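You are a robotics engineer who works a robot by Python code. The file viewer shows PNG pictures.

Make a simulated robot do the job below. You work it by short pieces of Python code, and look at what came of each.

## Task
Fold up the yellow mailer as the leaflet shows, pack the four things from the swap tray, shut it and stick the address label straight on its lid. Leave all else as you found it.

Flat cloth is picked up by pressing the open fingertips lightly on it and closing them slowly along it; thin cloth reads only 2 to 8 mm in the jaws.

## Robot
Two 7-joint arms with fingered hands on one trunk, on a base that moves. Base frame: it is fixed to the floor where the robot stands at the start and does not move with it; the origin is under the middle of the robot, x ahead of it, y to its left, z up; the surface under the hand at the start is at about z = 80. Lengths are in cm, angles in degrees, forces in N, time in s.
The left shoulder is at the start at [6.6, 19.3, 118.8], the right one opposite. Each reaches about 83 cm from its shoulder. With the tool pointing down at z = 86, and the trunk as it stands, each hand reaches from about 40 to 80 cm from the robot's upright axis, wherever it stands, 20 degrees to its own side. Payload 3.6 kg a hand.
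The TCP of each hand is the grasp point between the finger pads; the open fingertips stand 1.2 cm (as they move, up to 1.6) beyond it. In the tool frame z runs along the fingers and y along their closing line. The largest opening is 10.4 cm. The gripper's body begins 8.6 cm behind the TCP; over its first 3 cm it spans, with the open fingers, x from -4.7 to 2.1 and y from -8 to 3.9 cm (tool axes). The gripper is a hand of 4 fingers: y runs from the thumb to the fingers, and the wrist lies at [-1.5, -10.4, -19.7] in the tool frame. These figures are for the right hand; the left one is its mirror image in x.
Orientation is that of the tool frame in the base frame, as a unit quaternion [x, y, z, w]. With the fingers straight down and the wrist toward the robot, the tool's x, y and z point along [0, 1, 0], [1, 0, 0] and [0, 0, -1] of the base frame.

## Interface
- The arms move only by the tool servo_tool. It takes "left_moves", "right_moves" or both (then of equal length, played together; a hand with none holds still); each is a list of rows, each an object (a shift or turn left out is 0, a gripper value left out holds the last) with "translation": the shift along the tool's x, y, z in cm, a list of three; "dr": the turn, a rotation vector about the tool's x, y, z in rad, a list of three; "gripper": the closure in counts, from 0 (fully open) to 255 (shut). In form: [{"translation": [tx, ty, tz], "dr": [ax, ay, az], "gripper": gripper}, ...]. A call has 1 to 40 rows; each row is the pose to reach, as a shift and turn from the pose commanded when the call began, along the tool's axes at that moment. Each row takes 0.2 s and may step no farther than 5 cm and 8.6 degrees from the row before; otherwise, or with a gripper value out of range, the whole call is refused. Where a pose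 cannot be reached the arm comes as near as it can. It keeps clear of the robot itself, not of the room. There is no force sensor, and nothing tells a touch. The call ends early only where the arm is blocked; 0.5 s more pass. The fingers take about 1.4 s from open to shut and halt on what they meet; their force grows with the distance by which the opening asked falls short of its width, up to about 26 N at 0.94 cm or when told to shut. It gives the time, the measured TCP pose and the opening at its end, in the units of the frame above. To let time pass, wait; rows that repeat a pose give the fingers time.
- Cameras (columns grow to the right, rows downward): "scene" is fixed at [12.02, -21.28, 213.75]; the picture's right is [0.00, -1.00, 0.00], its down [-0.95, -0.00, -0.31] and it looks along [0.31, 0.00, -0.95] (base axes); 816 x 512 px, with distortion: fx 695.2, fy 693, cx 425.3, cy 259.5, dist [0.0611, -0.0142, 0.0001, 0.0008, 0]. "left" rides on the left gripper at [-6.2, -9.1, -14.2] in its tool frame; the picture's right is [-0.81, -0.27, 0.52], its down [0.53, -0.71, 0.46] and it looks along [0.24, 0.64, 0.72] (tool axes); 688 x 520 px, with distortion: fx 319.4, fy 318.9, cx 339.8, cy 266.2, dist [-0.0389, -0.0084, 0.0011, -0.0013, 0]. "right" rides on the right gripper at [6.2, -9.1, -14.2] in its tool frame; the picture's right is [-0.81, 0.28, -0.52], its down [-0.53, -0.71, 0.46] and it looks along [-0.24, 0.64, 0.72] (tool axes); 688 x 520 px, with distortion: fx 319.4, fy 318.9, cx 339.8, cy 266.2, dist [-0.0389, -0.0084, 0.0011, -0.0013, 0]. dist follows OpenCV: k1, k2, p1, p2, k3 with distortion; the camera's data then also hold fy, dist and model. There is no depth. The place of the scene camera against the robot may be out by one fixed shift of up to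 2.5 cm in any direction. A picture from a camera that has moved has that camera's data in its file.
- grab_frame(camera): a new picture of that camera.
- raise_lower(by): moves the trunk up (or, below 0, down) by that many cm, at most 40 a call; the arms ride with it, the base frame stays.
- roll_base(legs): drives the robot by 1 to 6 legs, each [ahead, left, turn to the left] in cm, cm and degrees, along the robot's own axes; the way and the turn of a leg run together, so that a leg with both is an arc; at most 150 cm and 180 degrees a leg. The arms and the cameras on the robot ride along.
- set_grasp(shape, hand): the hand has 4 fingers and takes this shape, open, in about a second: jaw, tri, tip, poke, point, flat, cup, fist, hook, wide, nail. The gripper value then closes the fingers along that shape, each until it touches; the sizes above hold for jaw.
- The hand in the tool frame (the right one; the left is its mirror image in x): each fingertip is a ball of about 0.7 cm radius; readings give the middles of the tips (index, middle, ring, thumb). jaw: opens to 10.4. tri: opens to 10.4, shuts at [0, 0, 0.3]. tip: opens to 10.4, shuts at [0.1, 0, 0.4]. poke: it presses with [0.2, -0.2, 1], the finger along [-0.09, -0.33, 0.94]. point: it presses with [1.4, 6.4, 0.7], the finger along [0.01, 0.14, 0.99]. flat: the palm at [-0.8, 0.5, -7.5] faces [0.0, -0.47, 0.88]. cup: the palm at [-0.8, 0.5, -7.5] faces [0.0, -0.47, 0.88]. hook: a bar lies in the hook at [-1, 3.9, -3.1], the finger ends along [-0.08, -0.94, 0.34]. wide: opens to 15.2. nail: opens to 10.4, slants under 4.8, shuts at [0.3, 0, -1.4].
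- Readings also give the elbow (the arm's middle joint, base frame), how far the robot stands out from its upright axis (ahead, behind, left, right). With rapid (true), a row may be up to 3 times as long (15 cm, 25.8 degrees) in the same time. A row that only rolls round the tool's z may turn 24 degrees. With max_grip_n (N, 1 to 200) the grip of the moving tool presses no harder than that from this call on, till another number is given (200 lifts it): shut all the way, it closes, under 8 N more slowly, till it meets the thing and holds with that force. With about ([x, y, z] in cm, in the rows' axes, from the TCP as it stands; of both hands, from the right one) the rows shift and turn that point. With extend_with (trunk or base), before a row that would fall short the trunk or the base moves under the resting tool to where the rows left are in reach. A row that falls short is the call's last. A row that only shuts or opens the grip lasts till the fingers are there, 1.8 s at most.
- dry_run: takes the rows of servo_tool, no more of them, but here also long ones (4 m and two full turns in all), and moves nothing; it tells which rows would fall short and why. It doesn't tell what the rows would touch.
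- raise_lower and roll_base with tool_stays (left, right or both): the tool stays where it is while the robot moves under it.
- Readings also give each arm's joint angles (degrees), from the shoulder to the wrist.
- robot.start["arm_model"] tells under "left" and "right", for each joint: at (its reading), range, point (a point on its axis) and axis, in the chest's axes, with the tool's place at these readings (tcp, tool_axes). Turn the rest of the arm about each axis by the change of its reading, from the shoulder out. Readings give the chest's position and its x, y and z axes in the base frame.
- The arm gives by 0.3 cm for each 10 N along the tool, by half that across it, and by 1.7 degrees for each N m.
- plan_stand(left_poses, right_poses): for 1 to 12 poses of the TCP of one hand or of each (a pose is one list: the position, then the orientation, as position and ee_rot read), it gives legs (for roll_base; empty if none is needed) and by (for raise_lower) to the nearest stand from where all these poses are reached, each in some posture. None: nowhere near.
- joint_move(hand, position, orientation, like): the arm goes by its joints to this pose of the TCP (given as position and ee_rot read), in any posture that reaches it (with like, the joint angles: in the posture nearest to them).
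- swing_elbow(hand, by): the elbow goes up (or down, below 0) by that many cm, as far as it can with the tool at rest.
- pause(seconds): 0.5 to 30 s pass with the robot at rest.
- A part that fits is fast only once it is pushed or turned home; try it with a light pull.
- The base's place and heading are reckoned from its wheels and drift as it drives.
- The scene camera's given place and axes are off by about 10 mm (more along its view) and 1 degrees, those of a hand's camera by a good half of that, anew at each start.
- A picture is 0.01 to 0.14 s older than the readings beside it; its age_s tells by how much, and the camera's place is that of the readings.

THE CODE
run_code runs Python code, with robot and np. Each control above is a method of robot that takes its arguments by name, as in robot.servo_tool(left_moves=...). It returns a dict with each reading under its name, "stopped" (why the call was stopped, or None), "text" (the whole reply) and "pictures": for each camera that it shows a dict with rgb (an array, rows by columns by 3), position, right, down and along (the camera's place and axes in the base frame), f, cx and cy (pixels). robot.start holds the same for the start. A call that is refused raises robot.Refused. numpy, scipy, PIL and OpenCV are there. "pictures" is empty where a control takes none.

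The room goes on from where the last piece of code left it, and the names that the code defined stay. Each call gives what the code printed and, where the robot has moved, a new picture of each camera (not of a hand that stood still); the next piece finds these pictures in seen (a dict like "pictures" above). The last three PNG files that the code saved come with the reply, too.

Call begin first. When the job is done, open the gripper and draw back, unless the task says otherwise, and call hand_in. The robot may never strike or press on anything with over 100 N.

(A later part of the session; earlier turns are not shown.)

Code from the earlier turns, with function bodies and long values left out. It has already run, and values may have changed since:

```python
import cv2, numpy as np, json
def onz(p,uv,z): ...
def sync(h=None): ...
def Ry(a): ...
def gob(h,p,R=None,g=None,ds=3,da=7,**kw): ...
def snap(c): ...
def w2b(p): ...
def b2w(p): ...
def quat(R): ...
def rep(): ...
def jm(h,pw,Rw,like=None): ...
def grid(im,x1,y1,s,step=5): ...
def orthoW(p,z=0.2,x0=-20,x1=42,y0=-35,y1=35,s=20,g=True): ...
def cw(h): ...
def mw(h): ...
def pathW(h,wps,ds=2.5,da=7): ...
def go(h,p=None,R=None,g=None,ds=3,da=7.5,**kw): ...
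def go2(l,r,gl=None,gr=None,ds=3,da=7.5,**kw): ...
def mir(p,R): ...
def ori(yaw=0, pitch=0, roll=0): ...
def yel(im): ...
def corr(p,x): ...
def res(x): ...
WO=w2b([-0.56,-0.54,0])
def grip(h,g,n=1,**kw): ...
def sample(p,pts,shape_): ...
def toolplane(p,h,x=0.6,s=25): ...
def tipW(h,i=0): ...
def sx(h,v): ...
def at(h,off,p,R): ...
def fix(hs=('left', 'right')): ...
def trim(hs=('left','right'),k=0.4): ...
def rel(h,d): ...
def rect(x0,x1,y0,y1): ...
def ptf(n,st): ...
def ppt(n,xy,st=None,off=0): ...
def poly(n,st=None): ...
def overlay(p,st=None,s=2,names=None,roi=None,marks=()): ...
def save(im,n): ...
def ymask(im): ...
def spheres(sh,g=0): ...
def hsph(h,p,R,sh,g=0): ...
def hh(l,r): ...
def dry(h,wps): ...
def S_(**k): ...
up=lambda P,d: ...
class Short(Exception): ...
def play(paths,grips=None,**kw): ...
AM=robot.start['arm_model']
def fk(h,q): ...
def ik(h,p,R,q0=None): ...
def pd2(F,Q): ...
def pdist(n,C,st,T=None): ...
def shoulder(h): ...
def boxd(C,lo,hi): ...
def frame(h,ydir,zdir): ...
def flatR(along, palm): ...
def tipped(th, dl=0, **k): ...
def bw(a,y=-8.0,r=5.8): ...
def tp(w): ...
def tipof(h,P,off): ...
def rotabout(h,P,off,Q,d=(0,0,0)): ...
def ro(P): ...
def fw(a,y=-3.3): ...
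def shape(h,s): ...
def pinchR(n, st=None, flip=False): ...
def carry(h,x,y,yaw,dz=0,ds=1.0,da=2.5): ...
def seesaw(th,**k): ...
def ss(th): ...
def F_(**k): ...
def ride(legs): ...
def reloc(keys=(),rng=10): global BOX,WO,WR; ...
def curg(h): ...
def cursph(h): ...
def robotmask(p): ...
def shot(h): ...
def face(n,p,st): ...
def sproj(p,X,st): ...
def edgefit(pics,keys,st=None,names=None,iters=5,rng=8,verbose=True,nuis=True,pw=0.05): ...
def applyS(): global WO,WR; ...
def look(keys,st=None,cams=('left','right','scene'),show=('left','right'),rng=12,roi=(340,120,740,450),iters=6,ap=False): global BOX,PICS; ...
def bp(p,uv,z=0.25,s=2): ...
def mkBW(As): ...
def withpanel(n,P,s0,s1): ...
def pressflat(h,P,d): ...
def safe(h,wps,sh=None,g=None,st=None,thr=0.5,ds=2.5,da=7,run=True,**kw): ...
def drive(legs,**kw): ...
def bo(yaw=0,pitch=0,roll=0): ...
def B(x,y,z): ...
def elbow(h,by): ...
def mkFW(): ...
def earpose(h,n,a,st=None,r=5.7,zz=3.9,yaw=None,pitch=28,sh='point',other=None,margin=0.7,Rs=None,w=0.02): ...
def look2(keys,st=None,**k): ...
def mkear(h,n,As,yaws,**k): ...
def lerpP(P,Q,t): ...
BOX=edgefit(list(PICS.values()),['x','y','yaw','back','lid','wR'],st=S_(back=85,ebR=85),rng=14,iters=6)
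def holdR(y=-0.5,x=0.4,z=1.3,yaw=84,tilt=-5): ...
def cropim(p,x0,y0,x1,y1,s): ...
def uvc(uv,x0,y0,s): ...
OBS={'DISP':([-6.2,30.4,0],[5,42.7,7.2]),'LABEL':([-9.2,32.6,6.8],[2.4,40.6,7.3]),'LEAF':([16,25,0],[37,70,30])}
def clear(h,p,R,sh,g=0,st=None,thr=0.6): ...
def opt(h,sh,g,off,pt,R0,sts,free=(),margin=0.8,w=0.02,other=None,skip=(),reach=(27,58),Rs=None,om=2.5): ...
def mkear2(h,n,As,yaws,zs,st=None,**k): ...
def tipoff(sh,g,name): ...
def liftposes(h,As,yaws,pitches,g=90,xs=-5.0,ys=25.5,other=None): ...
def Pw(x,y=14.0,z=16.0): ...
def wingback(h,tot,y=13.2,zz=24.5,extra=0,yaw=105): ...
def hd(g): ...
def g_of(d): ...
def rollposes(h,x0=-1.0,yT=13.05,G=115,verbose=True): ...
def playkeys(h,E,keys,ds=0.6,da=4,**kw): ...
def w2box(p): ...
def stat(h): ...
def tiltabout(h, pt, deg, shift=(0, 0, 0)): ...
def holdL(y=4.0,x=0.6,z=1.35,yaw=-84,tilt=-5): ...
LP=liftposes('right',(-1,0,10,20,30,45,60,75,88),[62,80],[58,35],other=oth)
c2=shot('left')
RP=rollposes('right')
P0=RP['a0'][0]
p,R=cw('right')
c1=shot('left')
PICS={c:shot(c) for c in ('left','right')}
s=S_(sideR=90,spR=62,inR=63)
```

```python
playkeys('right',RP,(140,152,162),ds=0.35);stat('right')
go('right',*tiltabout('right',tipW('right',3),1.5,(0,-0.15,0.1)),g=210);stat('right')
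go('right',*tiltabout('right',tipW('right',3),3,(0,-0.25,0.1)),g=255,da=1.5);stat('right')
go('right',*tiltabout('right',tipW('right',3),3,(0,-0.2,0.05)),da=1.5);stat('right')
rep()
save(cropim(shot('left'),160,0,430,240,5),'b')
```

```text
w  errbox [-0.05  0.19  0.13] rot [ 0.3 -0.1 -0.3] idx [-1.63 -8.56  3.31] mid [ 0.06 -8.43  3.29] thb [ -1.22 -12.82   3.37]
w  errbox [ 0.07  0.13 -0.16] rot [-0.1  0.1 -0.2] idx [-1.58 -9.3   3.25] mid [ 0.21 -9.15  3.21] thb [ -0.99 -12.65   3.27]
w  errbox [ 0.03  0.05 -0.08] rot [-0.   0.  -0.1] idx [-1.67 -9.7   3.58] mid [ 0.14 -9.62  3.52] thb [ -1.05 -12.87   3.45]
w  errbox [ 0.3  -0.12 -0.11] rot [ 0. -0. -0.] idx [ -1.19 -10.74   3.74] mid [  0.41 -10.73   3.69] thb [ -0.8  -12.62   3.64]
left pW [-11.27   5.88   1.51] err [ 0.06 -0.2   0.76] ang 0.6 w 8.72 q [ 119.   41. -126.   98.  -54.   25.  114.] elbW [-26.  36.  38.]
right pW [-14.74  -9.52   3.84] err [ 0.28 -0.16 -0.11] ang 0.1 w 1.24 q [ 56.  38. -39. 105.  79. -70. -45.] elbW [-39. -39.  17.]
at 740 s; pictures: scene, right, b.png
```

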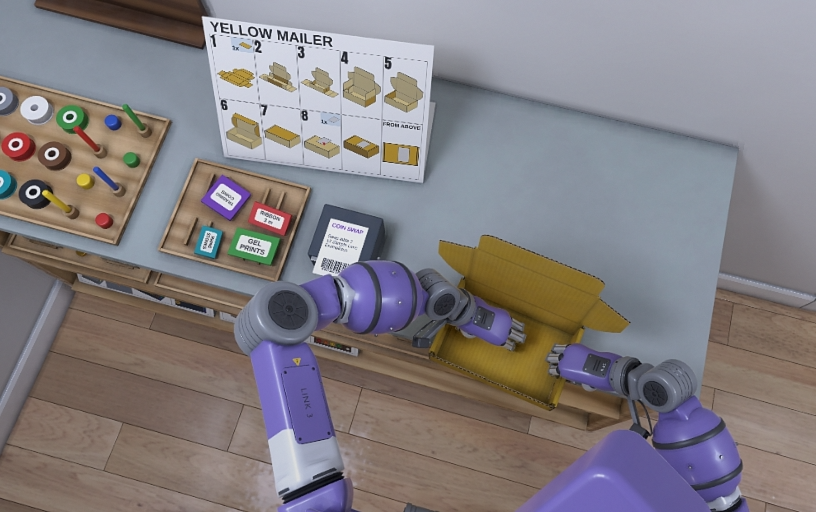

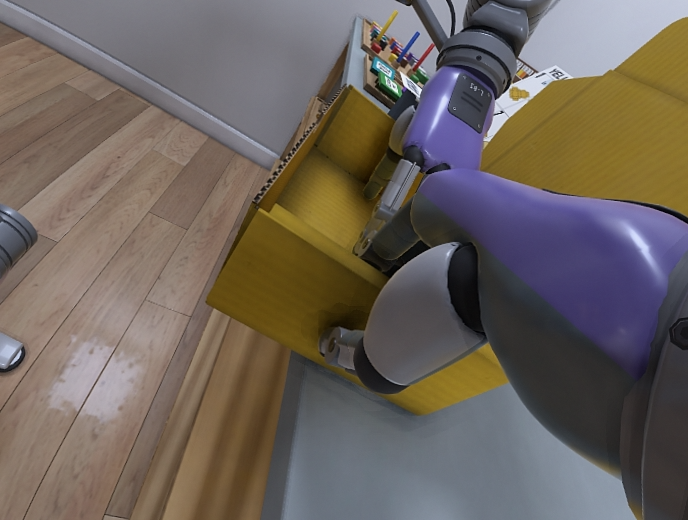

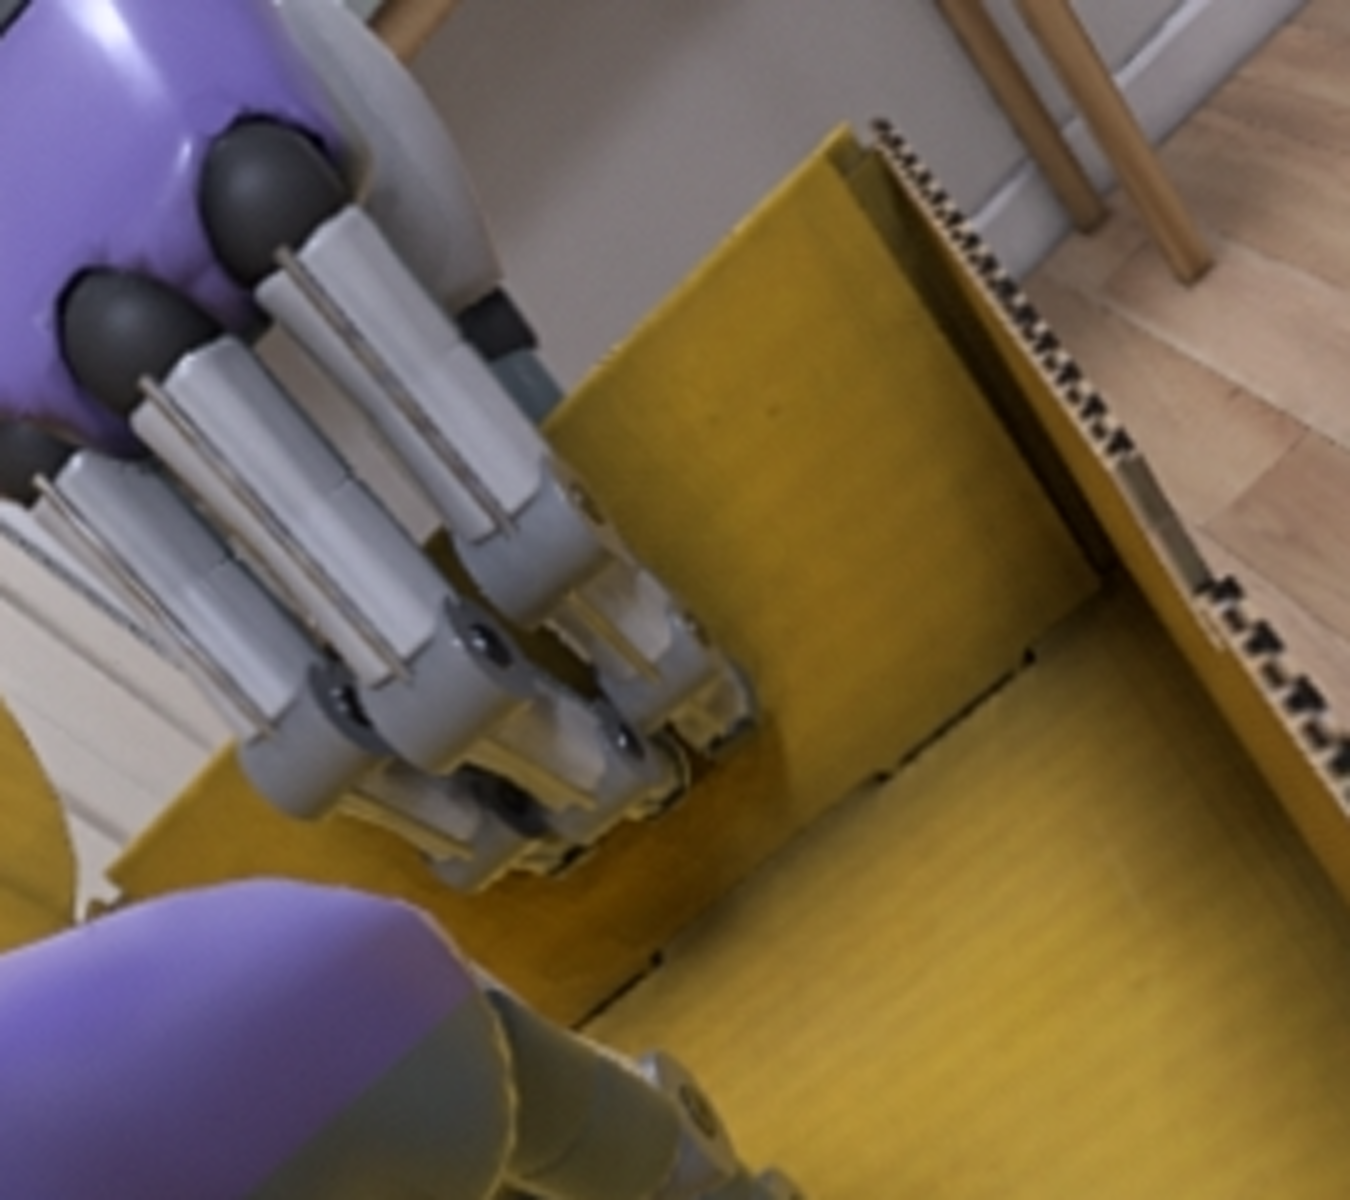

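```python
go('right',*tiltabout('right',tipW('right',3),0,(0.2,-0.1,-0.2)),ds=0.2);stat('right')
go('right',*tiltabout('right',tipW('right',3),-7,(0,0,-0.1)),da=2);stat('right')
grip('right',200);grip('right',130);stat('right')
p,R=cw('right');go('right',p+[0,0,8],R,ds=1.5);trim('right')
rep()
save(cropim(shot('left'),160,0,430,240,5),'b')
```

```text
w  errbox [ 0.18  0.02 -0.07] rot [ 0.1  0.1 -0. ] idx [ -1.01 -10.79   3.54] mid [  0.49 -10.7    3.53] thb [ -0.72 -12.58   3.48]
w  errbox [0.1  0.03 0.03] rot [-0.  -0.   0.3] idx [ -1.09 -10.78   3.33] mid [  0.41 -10.68   3.31] thb [ -0.65 -12.48   3.51]
w  errbox [0.08 0.02 0.  ] rot [-0.1  0.1  0. ] idx [-1.33 -8.48  3.29] mid [ 0.52 -8.51  3.25] thb [ -0.69 -15.14   3.25]
left pW [-11.2    5.85   1.33] err [ 0.13 -0.23  0.58] ang 0.4 w 8.73 q [ 119.   41. -127.   98.  -54.   25.  115.] elbW [-25.  35.  38.]
right pW [-14.69  -9.42  11.55] err [ 0.08  0.03 -0.01] ang 0.1 w 5.04 q [ 68.  37. -40. 111.  78. -82. -31.] elbW [-35. -39.  20.]
at 746 s; pictures: scene, right, b.png
```

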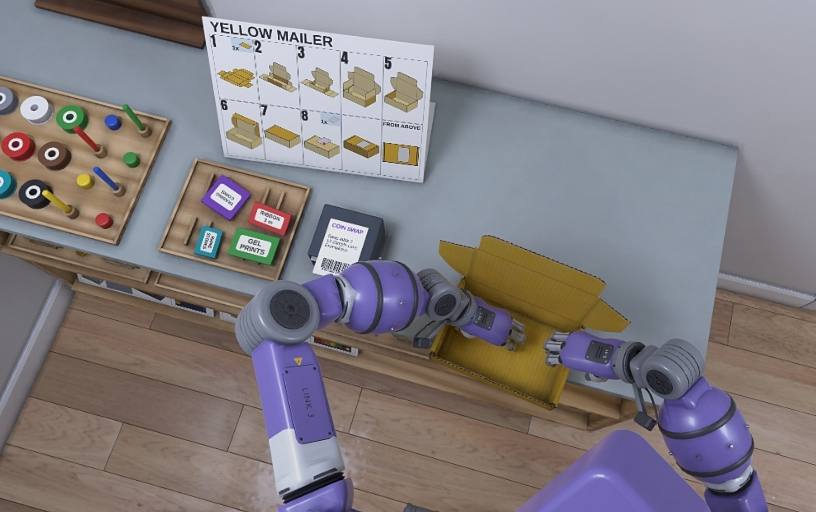

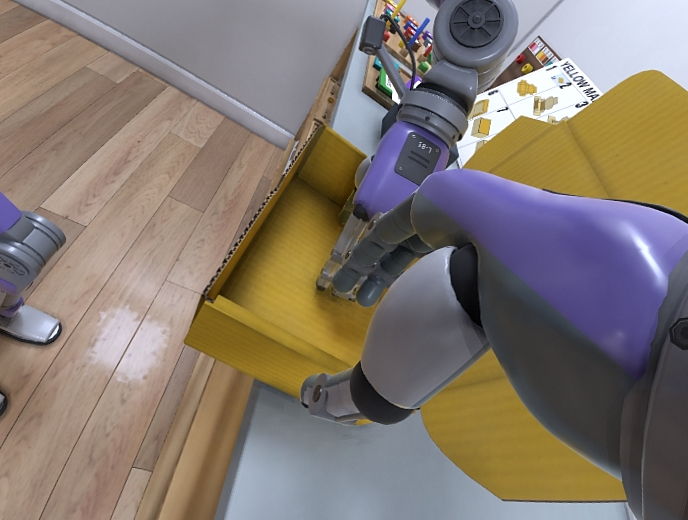

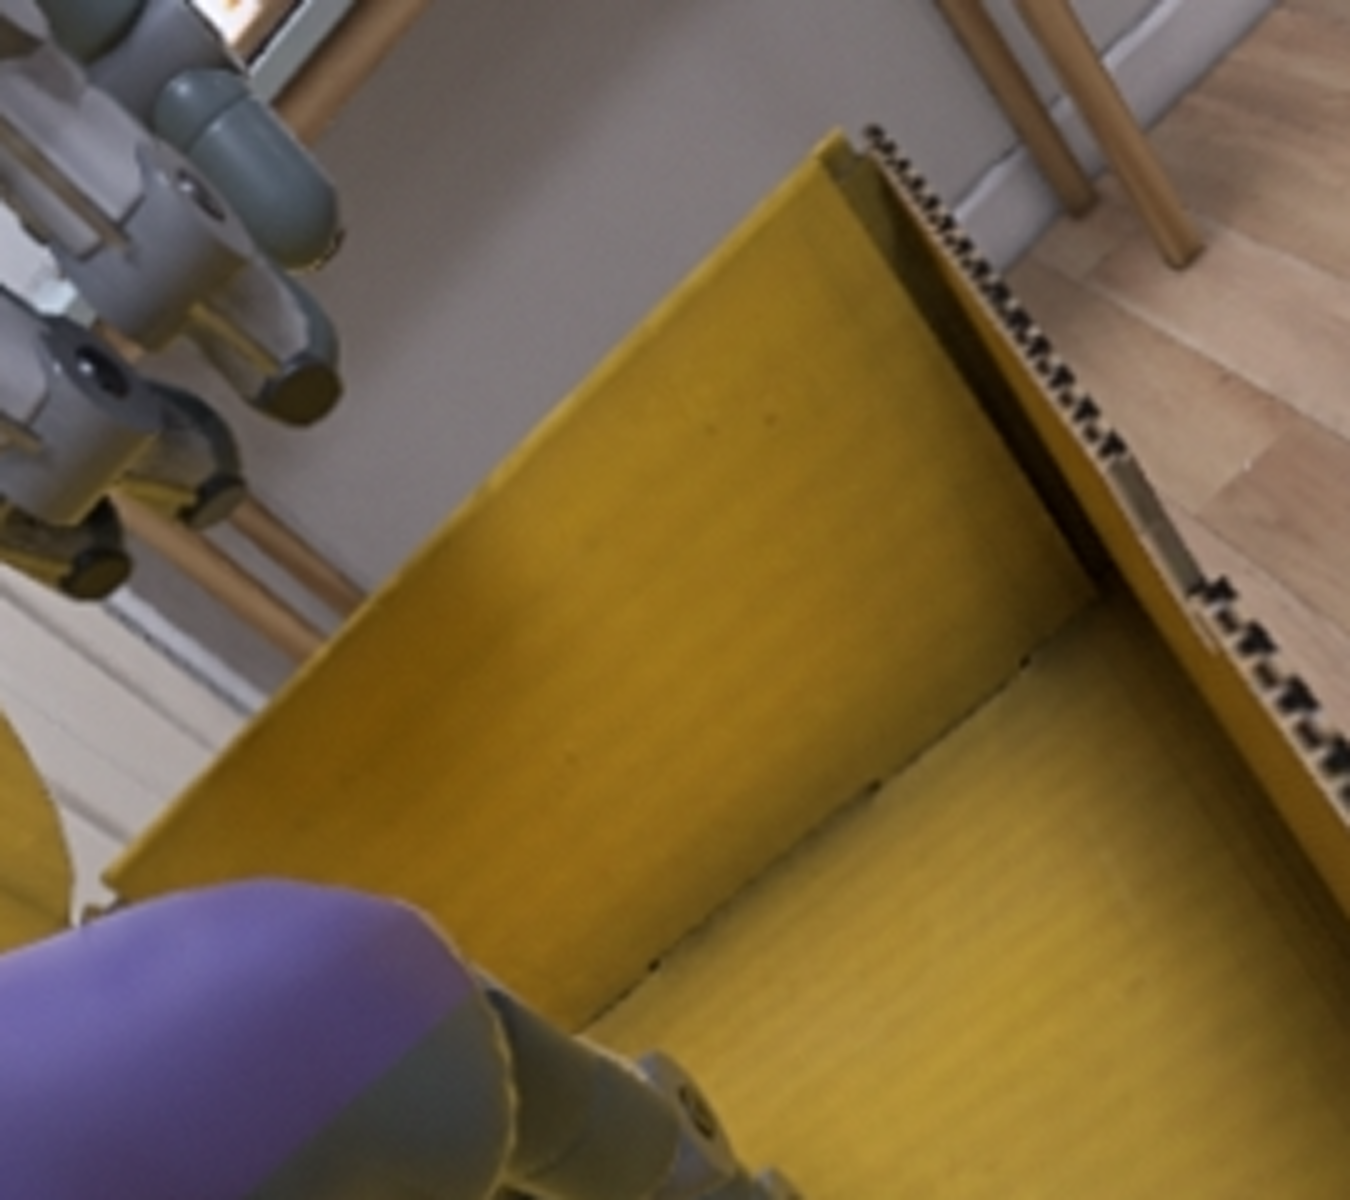

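```python
BOX.update(sideR=90,spR=90,inR=90,efR=90,ebR=90,efL=90,ebL=90)
look(['x','y','yaw','back','lid'],show=())
GR=(B(-1.0,-11.7,4.0),bo(90,0))
safe('right',[up(GR,[0,0,6]),GR],thr=0.3)
grip('right',255,max_grip_n=15);stat('right')
p,R=cw('left');go('left',p+[0,0,1.5],R,ds=0.6);trim('left')
p,R=cw('left')
safe('left',[(p+[-0.5,-0.5,9.5],R),(np.array([-20,20,15.]),ori(-60,10))],thr=0.2)
carry('right',-4,1,1.5)
rep()
look(['x','y','yaw','back','lid'],show=('left','scene'))
```

```text
{'x': -12.4, 'y': 2.24, 'yaw': -7.04, 'back': 83.76, 'lid': 1.82, 'sx': -0.03, 'sy': -0.43, 'syaw': -0.66} n 502 med 0.69
w  errbox [-0.09 -0.01 -0.05] rot [ 0.  -0.1 -0.2] idx [ -1.72 -10.89   3.51] mid [ -0.01 -10.85   3.47] thb [ -1.1  -12.86   3.58]
left pW [-20.16  20.13  14.8 ] err [-0.08  0.07 -0.13] ang 0.2 w 8.83 q [ 140.   94. -126.  131.  -77.   39.  148.] elbW [-49.  49.  37.]
right pW [ -4.61 -10.57   4.  ] err [0.13 0.15 0.06] ang 0.2 w 0.41 q [ 77.  24. -45.  72.  80. -82. -63.] elbW [-29. -32.  21.]
{'x': -2.9, 'y': 1.03, 'yaw': -2.39, 'back': 85.06, 'lid': 0.63, 'sx': 0.14, 'sy': -0.15, 'syaw': -0.77} n 815 med 0.63
at 757 s; pictures: scene, right, left, a.png, b.png
```

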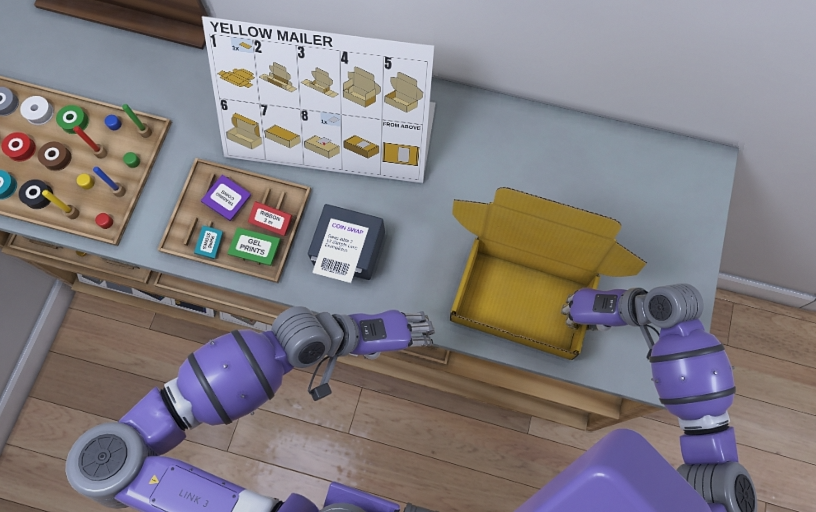

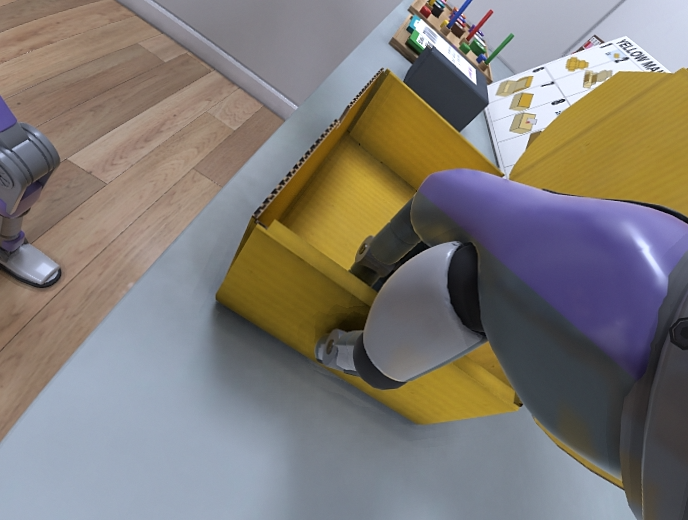

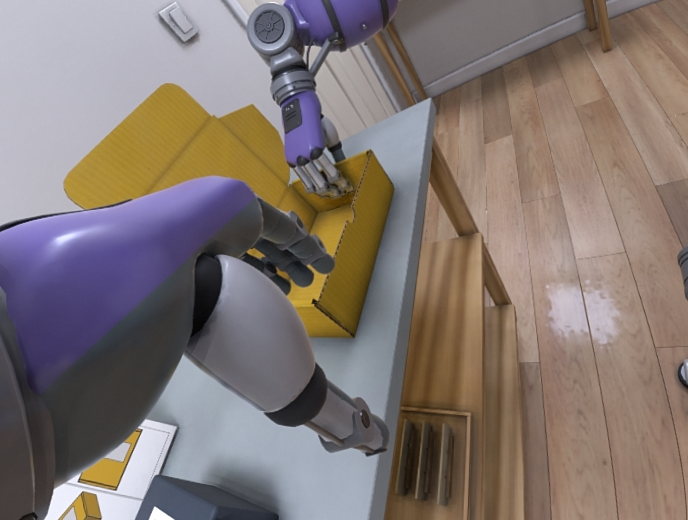

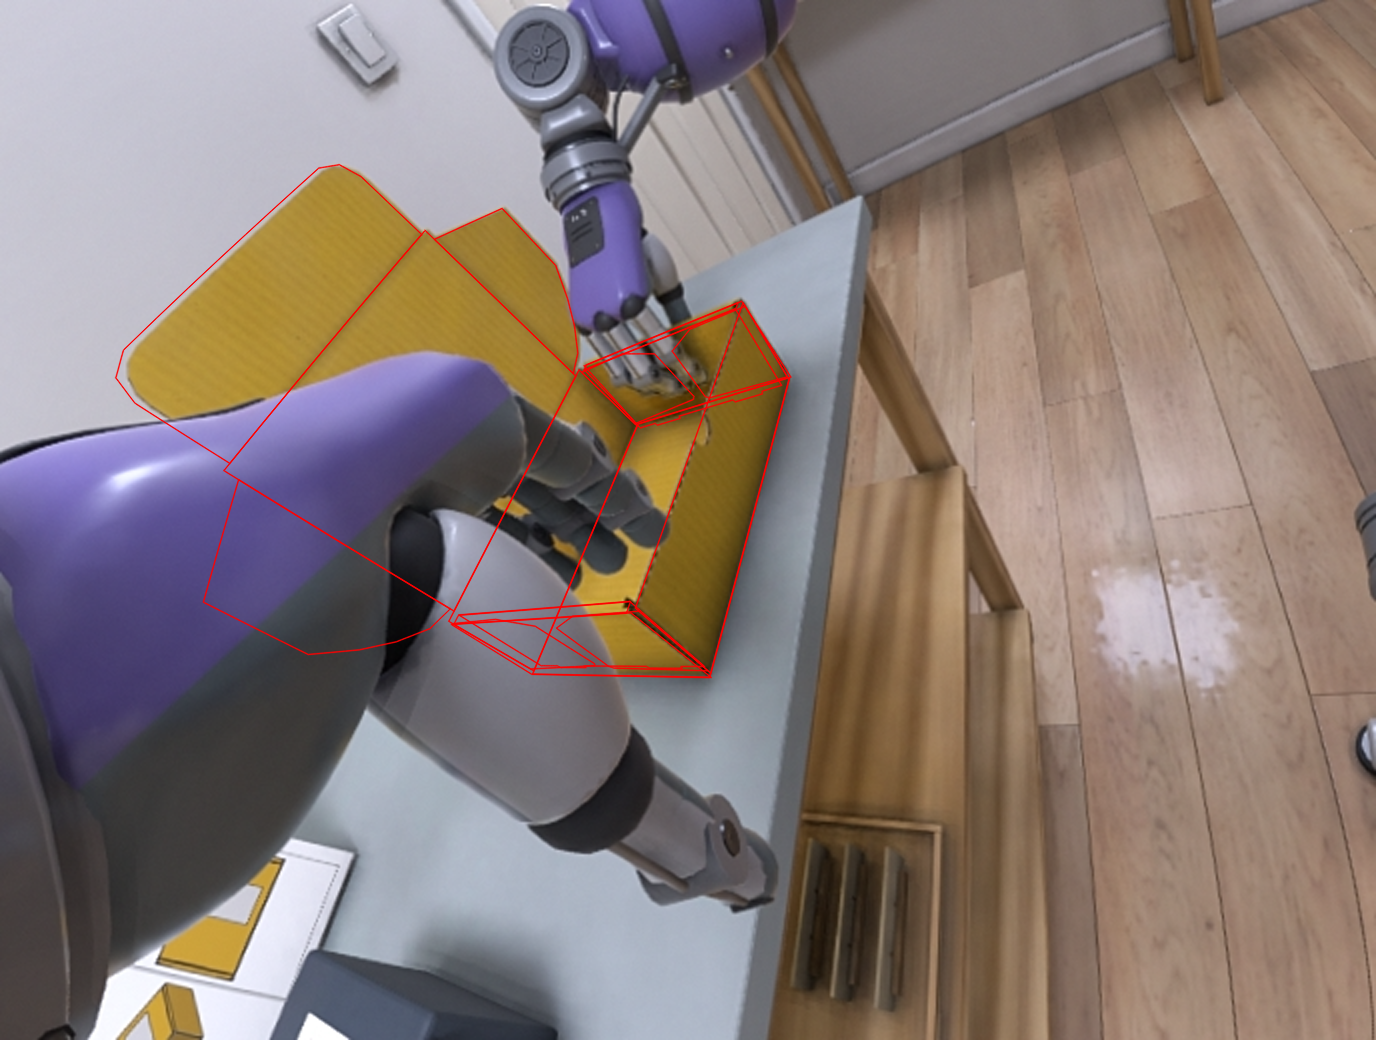

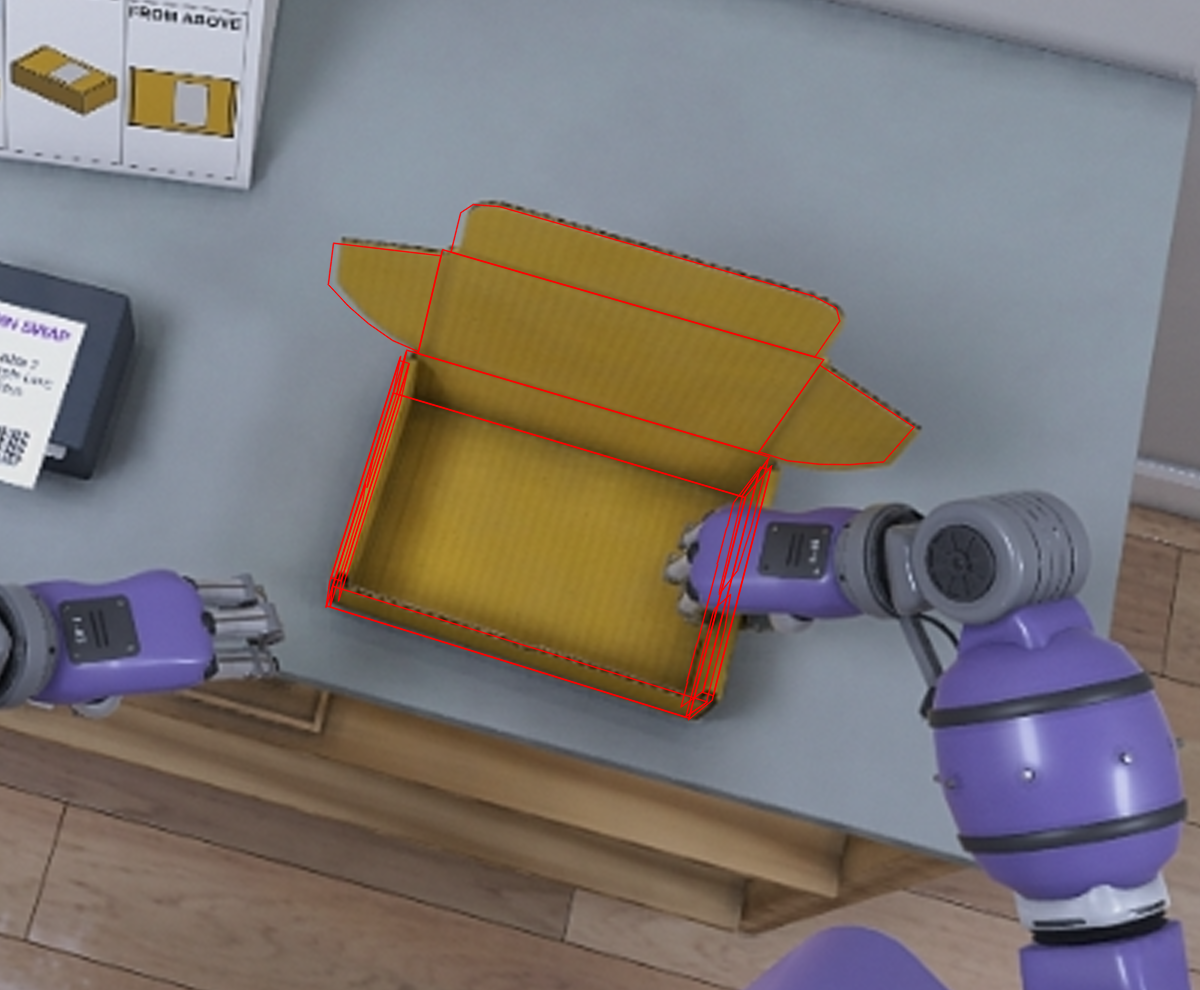

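```python
carry('right',-5.3,4,-1.5)
grip('right',120,max_grip_n=200)
p,R=cw('right');go('right',p+[0,0,7.5],R,ds=1.5);trim('right')
safe('right',[(np.array([-16,-20,15.]),ori(65,12))])
look(['x','y','yaw','back','lid','wL','wR'],show=(),ap=True)
ps=shot('scene')
save(cropim(ps,145,145,325,295,7),'a')
rep()
```

```text
{'x': -5.19, 'y': 3.88, 'yaw': -1.76, 'back': 86.93, 'lid': -1.9, 'wL': -0.9, 'wR': 8.11, 'sx': 0.07, 'sy': -0.28, 'syaw': -0.89} n 983 med 0.75
left pW [-19.82  20.24  14.73] err [-0.13  0.15 -0.2 ] ang 0.1 w 8.83 q [ 140.   94. -126.  131.  -77.   39.  148.] elbW [-48.  50.  37.]
right pW [-16.28 -19.98  15.23] err [-0.03  0.03  0.14] ang 0.2 w 5.18 q [ 49.  58. -18. 120.  91. -66. -31.] elbW [-45. -47.  24.]
at 763 s; pictures: scene, right, a.png
```

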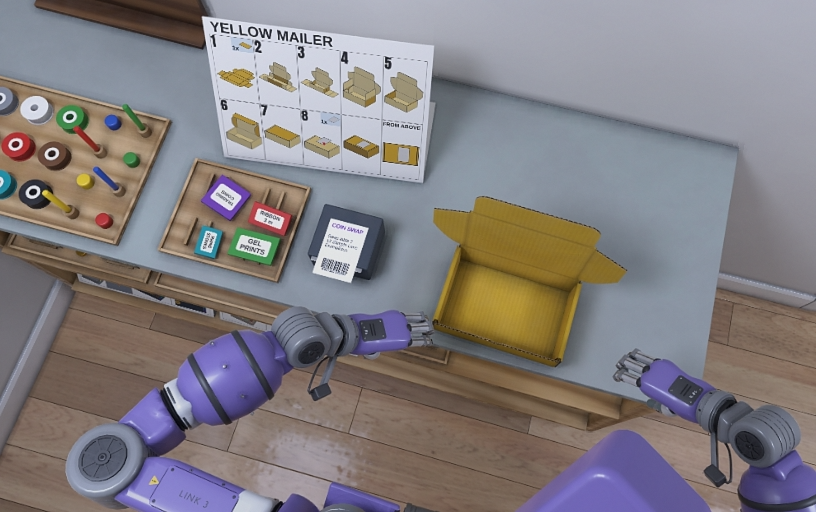

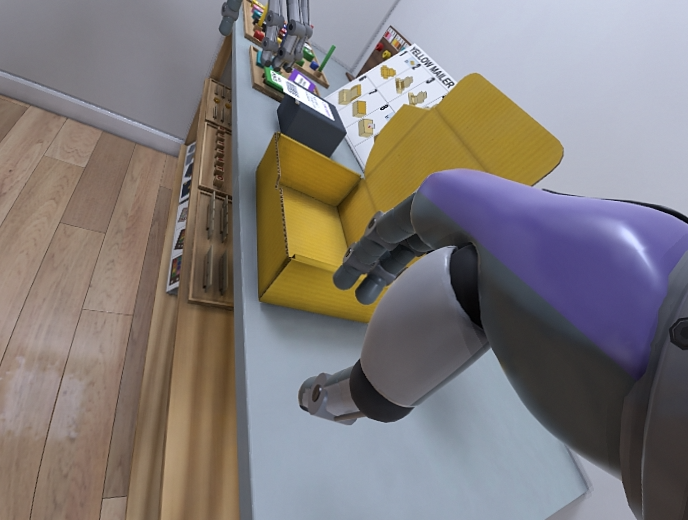

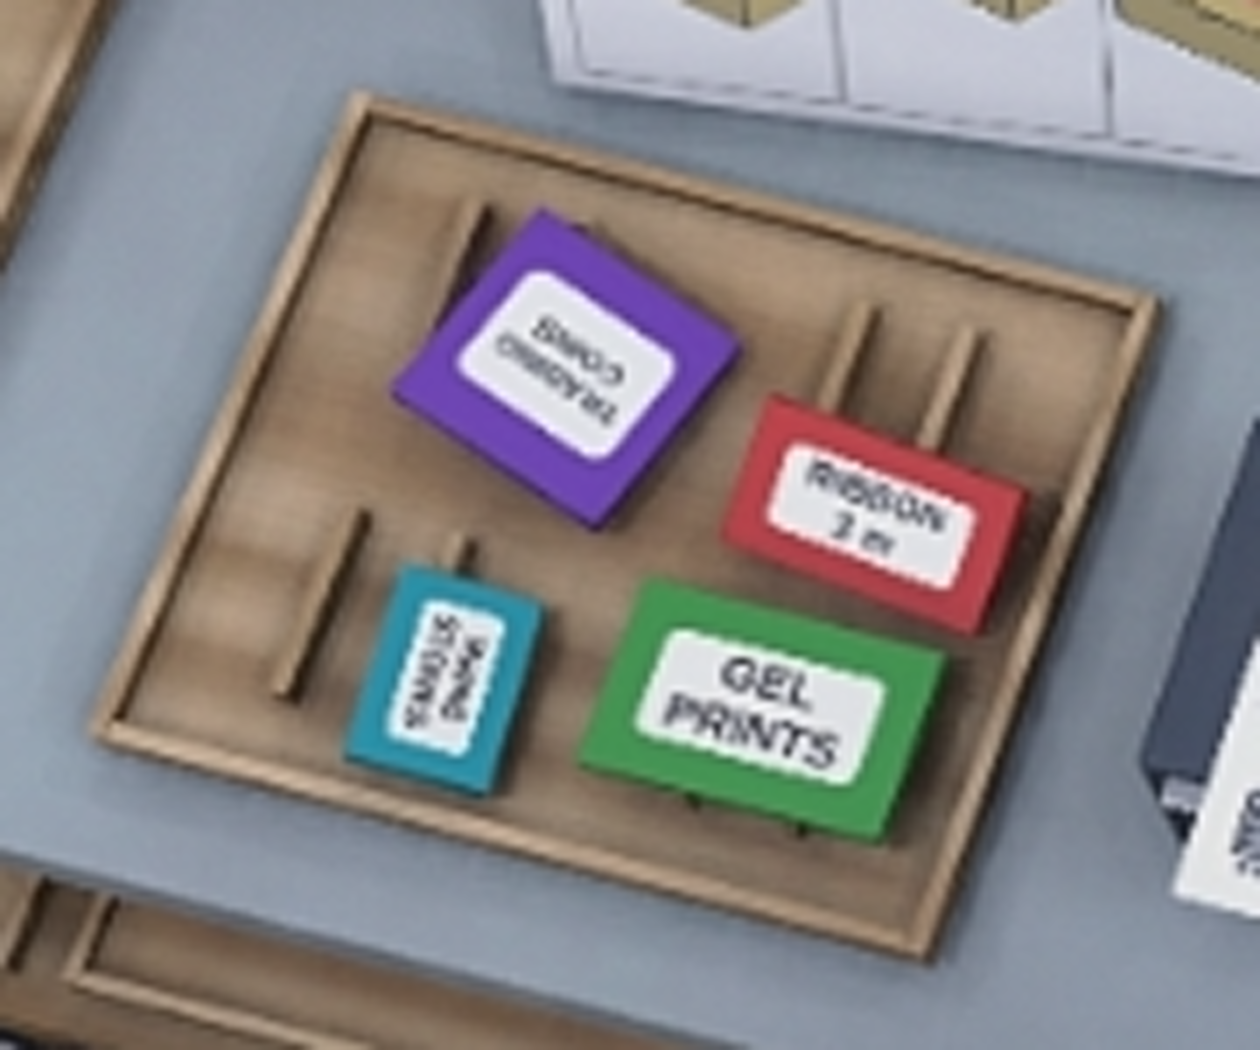

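```python
BOX.update(back=84.5,lid=0.7)
OBS['TRAY']=([-12,46,0],[12,73,4.0]);OBS['PEGS']=([-14,78,0],[22,130,12])
ps=shot('scene')
for nm,uv in (('BL',(355,92)),('BR',(1165,295)),('FR',(930,960)),('FL',(92,735))):
    print(nm,b2w(onz(ps,uvc(uv,145,145,7),WO[2]+1.5)).ravel())
for nm,uv in (('pegBR',(170,120)),('pegFR',(117,243)),('leafL',(223,157)),('leafR',(423,182))): print(nm,b2w(onz(ps,np.array(uv,float),WO[2]+1)).ravel())
drive([[-5,21,2.7]])
sync('left');sync('right');rep()
```

```text
BL [ 9.52 72.57  1.5 ]
BR [ 9.62 47.62  1.5 ]
FR [-11.37  47.71   1.5 ]
FL [-11.22  72.56   1.5 ]
pegBR [16.51 80.94  1.  ]
pegFR [-11.91  81.     1.  ]
leafL [11.38 67.38  1.  ]
leafR [16.86 25.83  1.  ]
[] chestW [-58.24  20.77  39.34] heading -0.2
left pW [-25.31  43.34  14.78] err [0. 0. 0.] ang 0.0 w 8.83 q [ 140.   94. -126.  131.  -77.   39.  148.] elbW [-55.  71.  37.]
right pW [-19.69   3.54  15.13] err [0. 0. 0.] ang 0.0 w 5.18 q [ 49.  58. -19. 120.  91. -67. -31.] elbW [-48. -25.  23.]
at 766 s; pictures: scene, right, left
```

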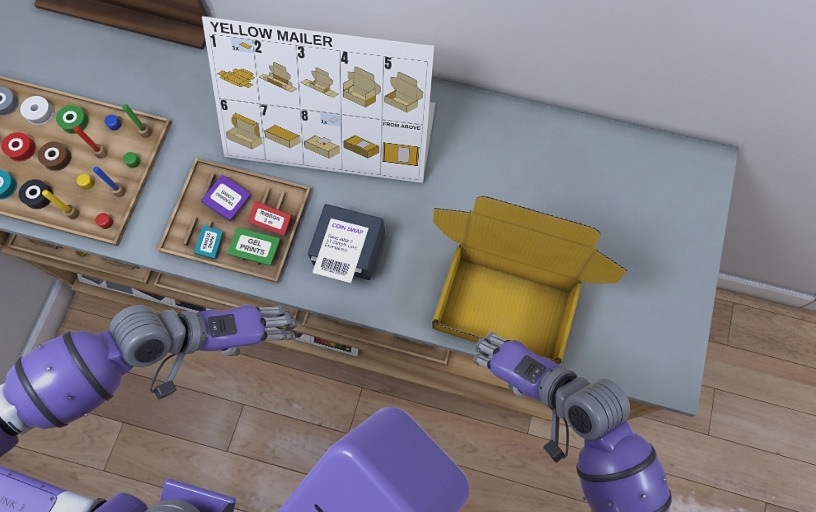

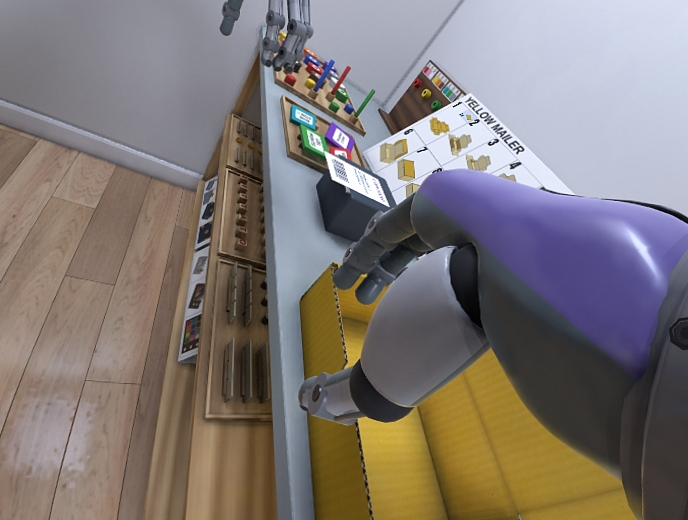

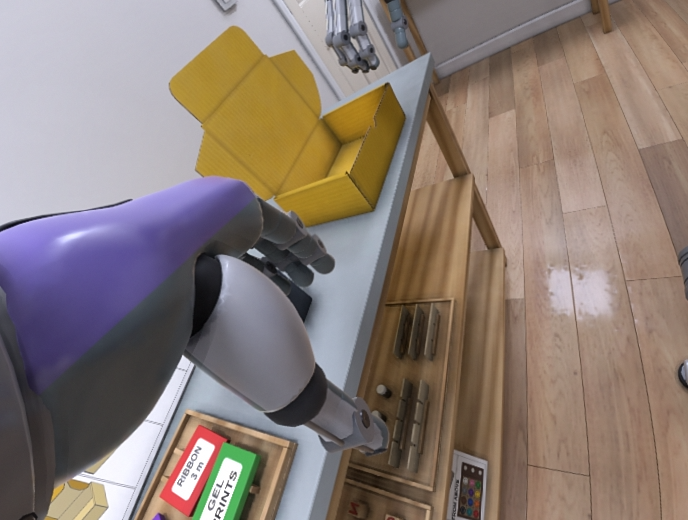

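```python
look(['x','y','yaw','back','lid'],show=(),ap=True)
OBS['TRAY']=([-11.5,47.5,0],[9.8,72.7,3.5]);OBS['PEGS']=([-12,81,0],[17,130,12]);OBS['LEAF']=([14,25,0],[37,45,30]);OBS['LEAF2']=([11.3,45,0],[37,69,8]);OBS['LEAF3']=([13.5,45,8],[37,69,30])
V0=shot('left')
safe('left',[(np.array([-18,50,14.]),ori(-35,5)),(np.array([-12,66,13.]),ori(-10,-8))],g=0)
rep()
V1=shot('left')
save(cv2.resize(V1['rgb'],None,fx=2,fy=2,interpolation=cv2.INTER_CUBIC),'a')
```

```text
{'x': -5.35, 'y': 4.46, 'yaw': -1.99, 'back': 86.93, 'lid': -1.51, 'sx': 0.31, 'sy': -0.79, 'syaw': -0.78} n 776 med 0.69
left pW [-11.91  66.16  13.02] err [0.05 0.1  0.01] ang 0.0 w 9.58 q [-10. 125.  -5.  90. -36.  22. 153.] elbW [-42.  66.  51.]
right pW [-19.23   2.99  15.14] err [ 0.1  -0.03  0.01] ang 0.0 w 5.18 q [ 49.  58. -19. 120.  91. -67. -31.] elbW [-48. -25.  24.]
at 772 s; pictures: scene, left, a.png
```

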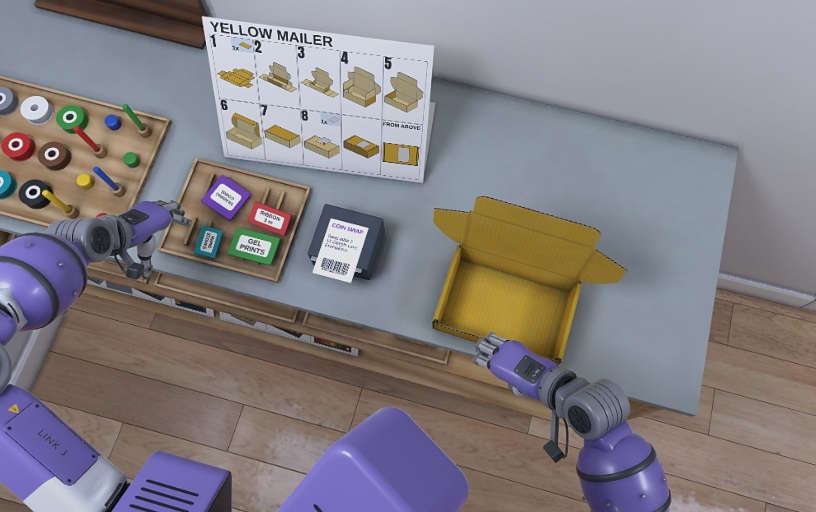

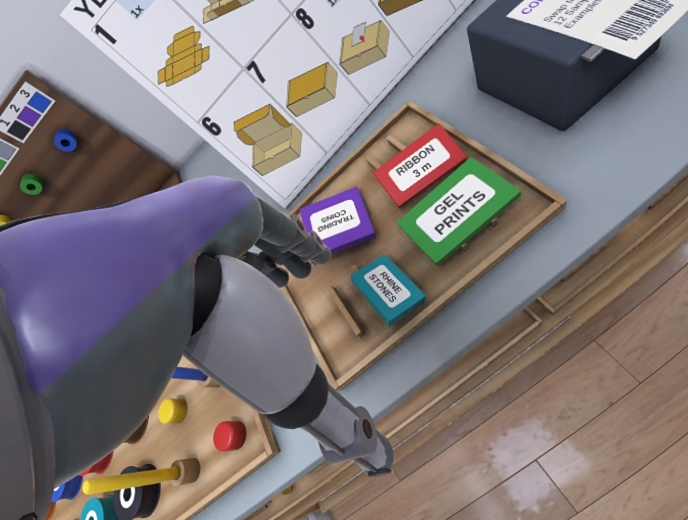

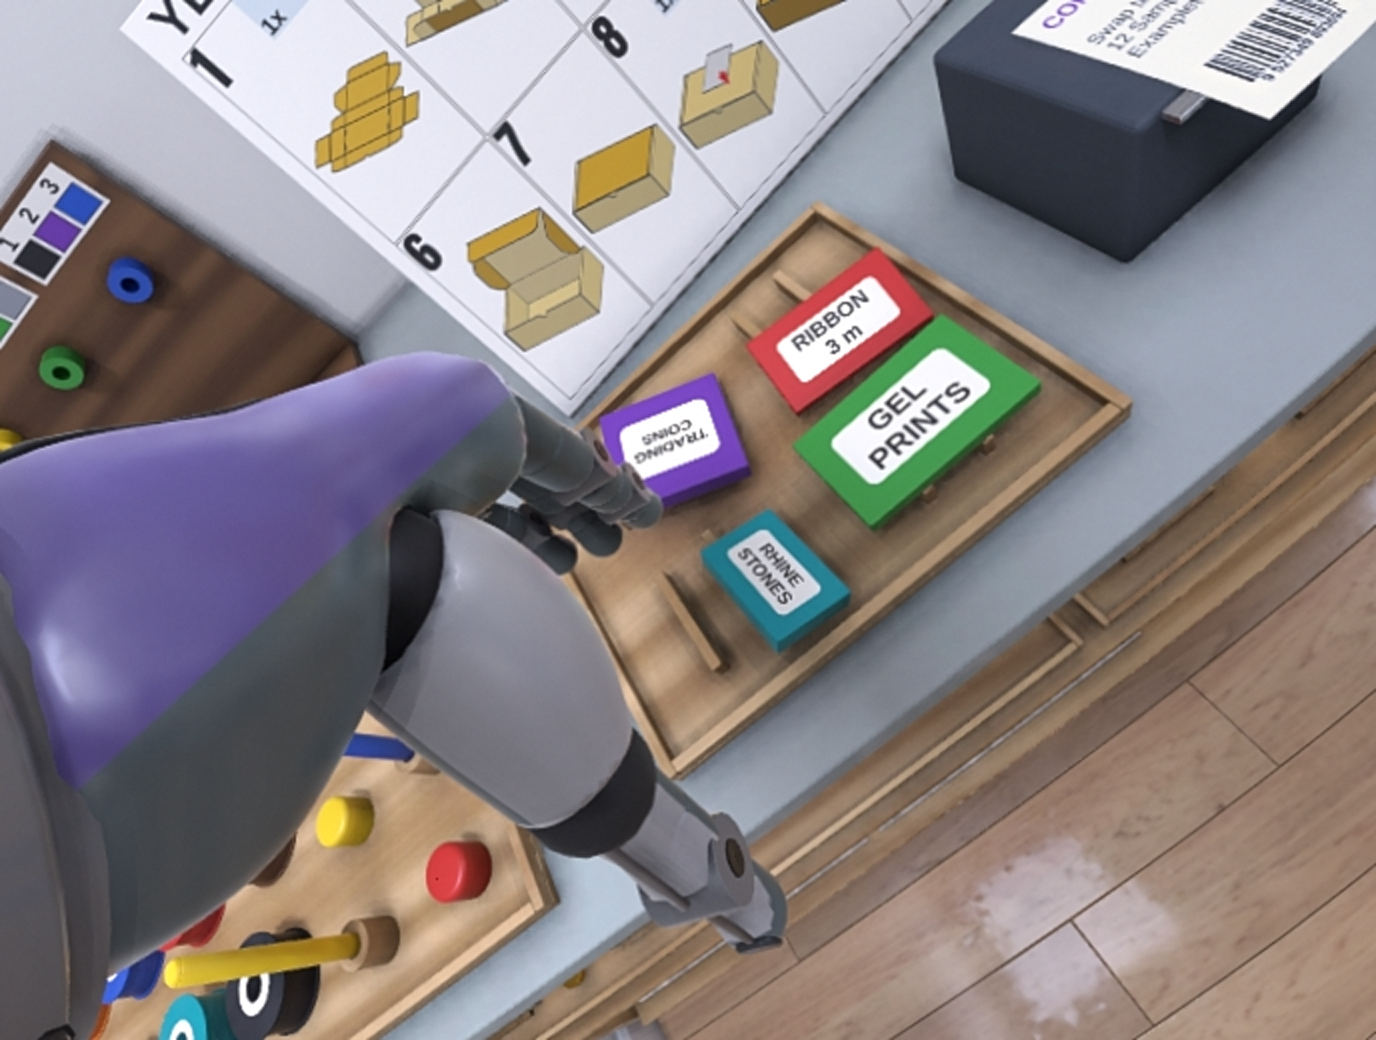

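```python
print(np.array(AM['left']['range']))
elbow('left',-20);sync('left');rep()
```

```text
[[ -66.  170.]
 [ -23.  147.]
 [-147.  147.]
 [   2.  144.]
 [-164.  164.]
 [-115.  115.]
 [-172.  172.]]
left [-12. 112.  10.  90. -66.  33. 172.] [-45.15  68.64  46.4 ]
left pW [-12.03  66.15  12.87] err [0. 0. 0.] ang 0.0 w 9.58 q [-12. 112.  10.  90. -66.  33. 172.] elbW [-45.  69.  46.]
right pW [-19.23   2.98  15.13] err [ 0.1  -0.04  0.  ] ang 0.0 w 5.18 q [ 49.  58. -19. 120.  91. -67. -32.] elbW [-47. -25.  24.]
at 775 s; pictures: scene
```

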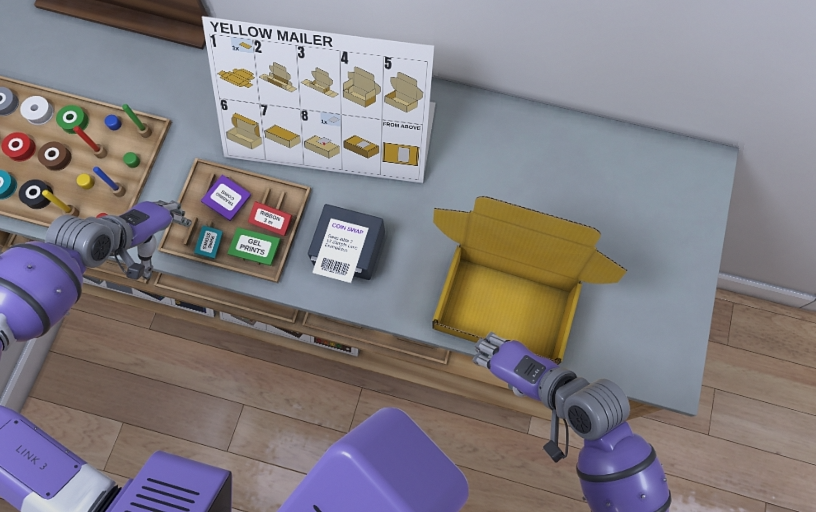

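```python
Pf=(np.array([-22,62,20.]),ori(0,5))
safe('left',[Pf])
for q0 in ([80,30,-60,100,30,-90,40],[60,30,-30,100,10,-90,60],[90,50,-80,110,60,-70,20]):
    print(ik('left',*Pf,q0=q0))
```

```text
(array([  33.,   36.,   41.,  128.,   51., -108.,   -3.]), 0.0, array([-50.,  60.,  15.]))
(array([  30.,   39.,   41.,  128.,   53., -105.,   -0.]), 0.0, array([-51.,  61.,  16.]))
(array([104., 109., -80., 128.,  74., -47.,  28.]), 0.0, array([-62.,  71.,  41.]))
at 779 s; pictures: scene, left
```

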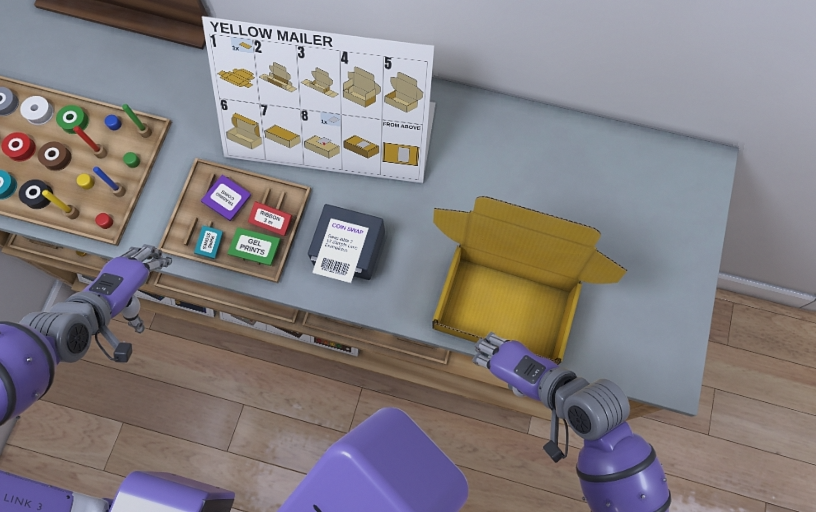

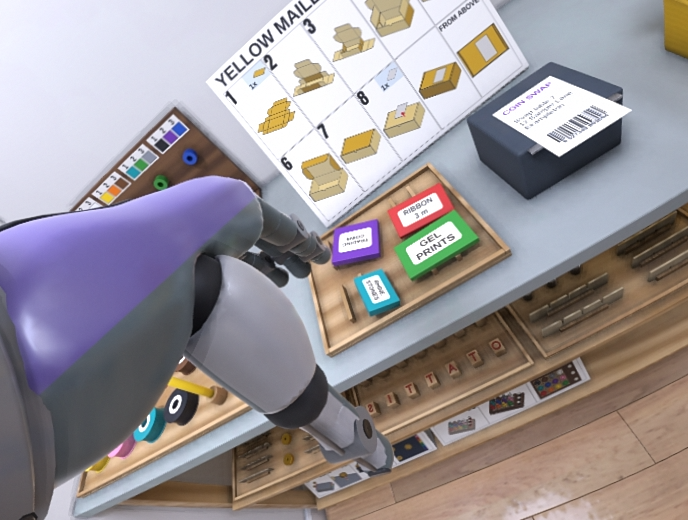

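```python
V2=shot('left');rep()
Pg=(np.array([-22,58,16.]),ori(-10,12))
q,e,el=ik('left',*Pg,q0=[50,55,0,120,65,-75,0]);print(q,e,el)
r=jm('left',*Pg,like=q);print([l for l in r['text'].split('\n') if not l.startswith(('left_','right_'))]);rep()
```

```text
left pW [-21.99  62.04  20.13] err [0.   0.02 0.08] ang 0.3 w 9.58 q [ 26. 139. -40. 127. -40.  -5. 166.] elbW [-53.  62.  61.]
right pW [-19.2    2.99  15.11] err [ 0.13 -0.03 -0.02] ang 0.0 w 5.18 q [ 49.  58. -19. 120.  91. -67. -31.] elbW [-48. -25.  24.]
[ 14.  37.  41. 132.  59. -84.  -6.] 0.0 [-58.  60.  15.]
['time: 785.1', 'trunk travel left (down, up): [-41.8, 11.9]', 'robot x, y, heading: [-6.87, -5.07, -15.9]', 'stands out: [49.1, 26.0, 49.3, 53.2]', 'chest position: [-2.34, -6.17, 119.4]', 'chest axes: [[0.8609, -0.2381, -0.4496], [0.2665, 0.9638, 0.0], [0.4333, -0.1199, 0.8932]]']
left pW [-22.02  58.03  16.01] err [0. 0. 0.] ang 0.0 w 9.58 q [  9.  41.  40. 132.  61. -79.  -3.] elbW [-60.  62.  17.]
right pW [-19.23   2.99  15.13] err [ 0.1  -0.03  0.  ] ang 0.0 w 5.18 q [ 49.  58. -19. 120.  91. -67. -31.] elbW [-48. -25.  24.]
at 785 s; pictures: scene, left
```

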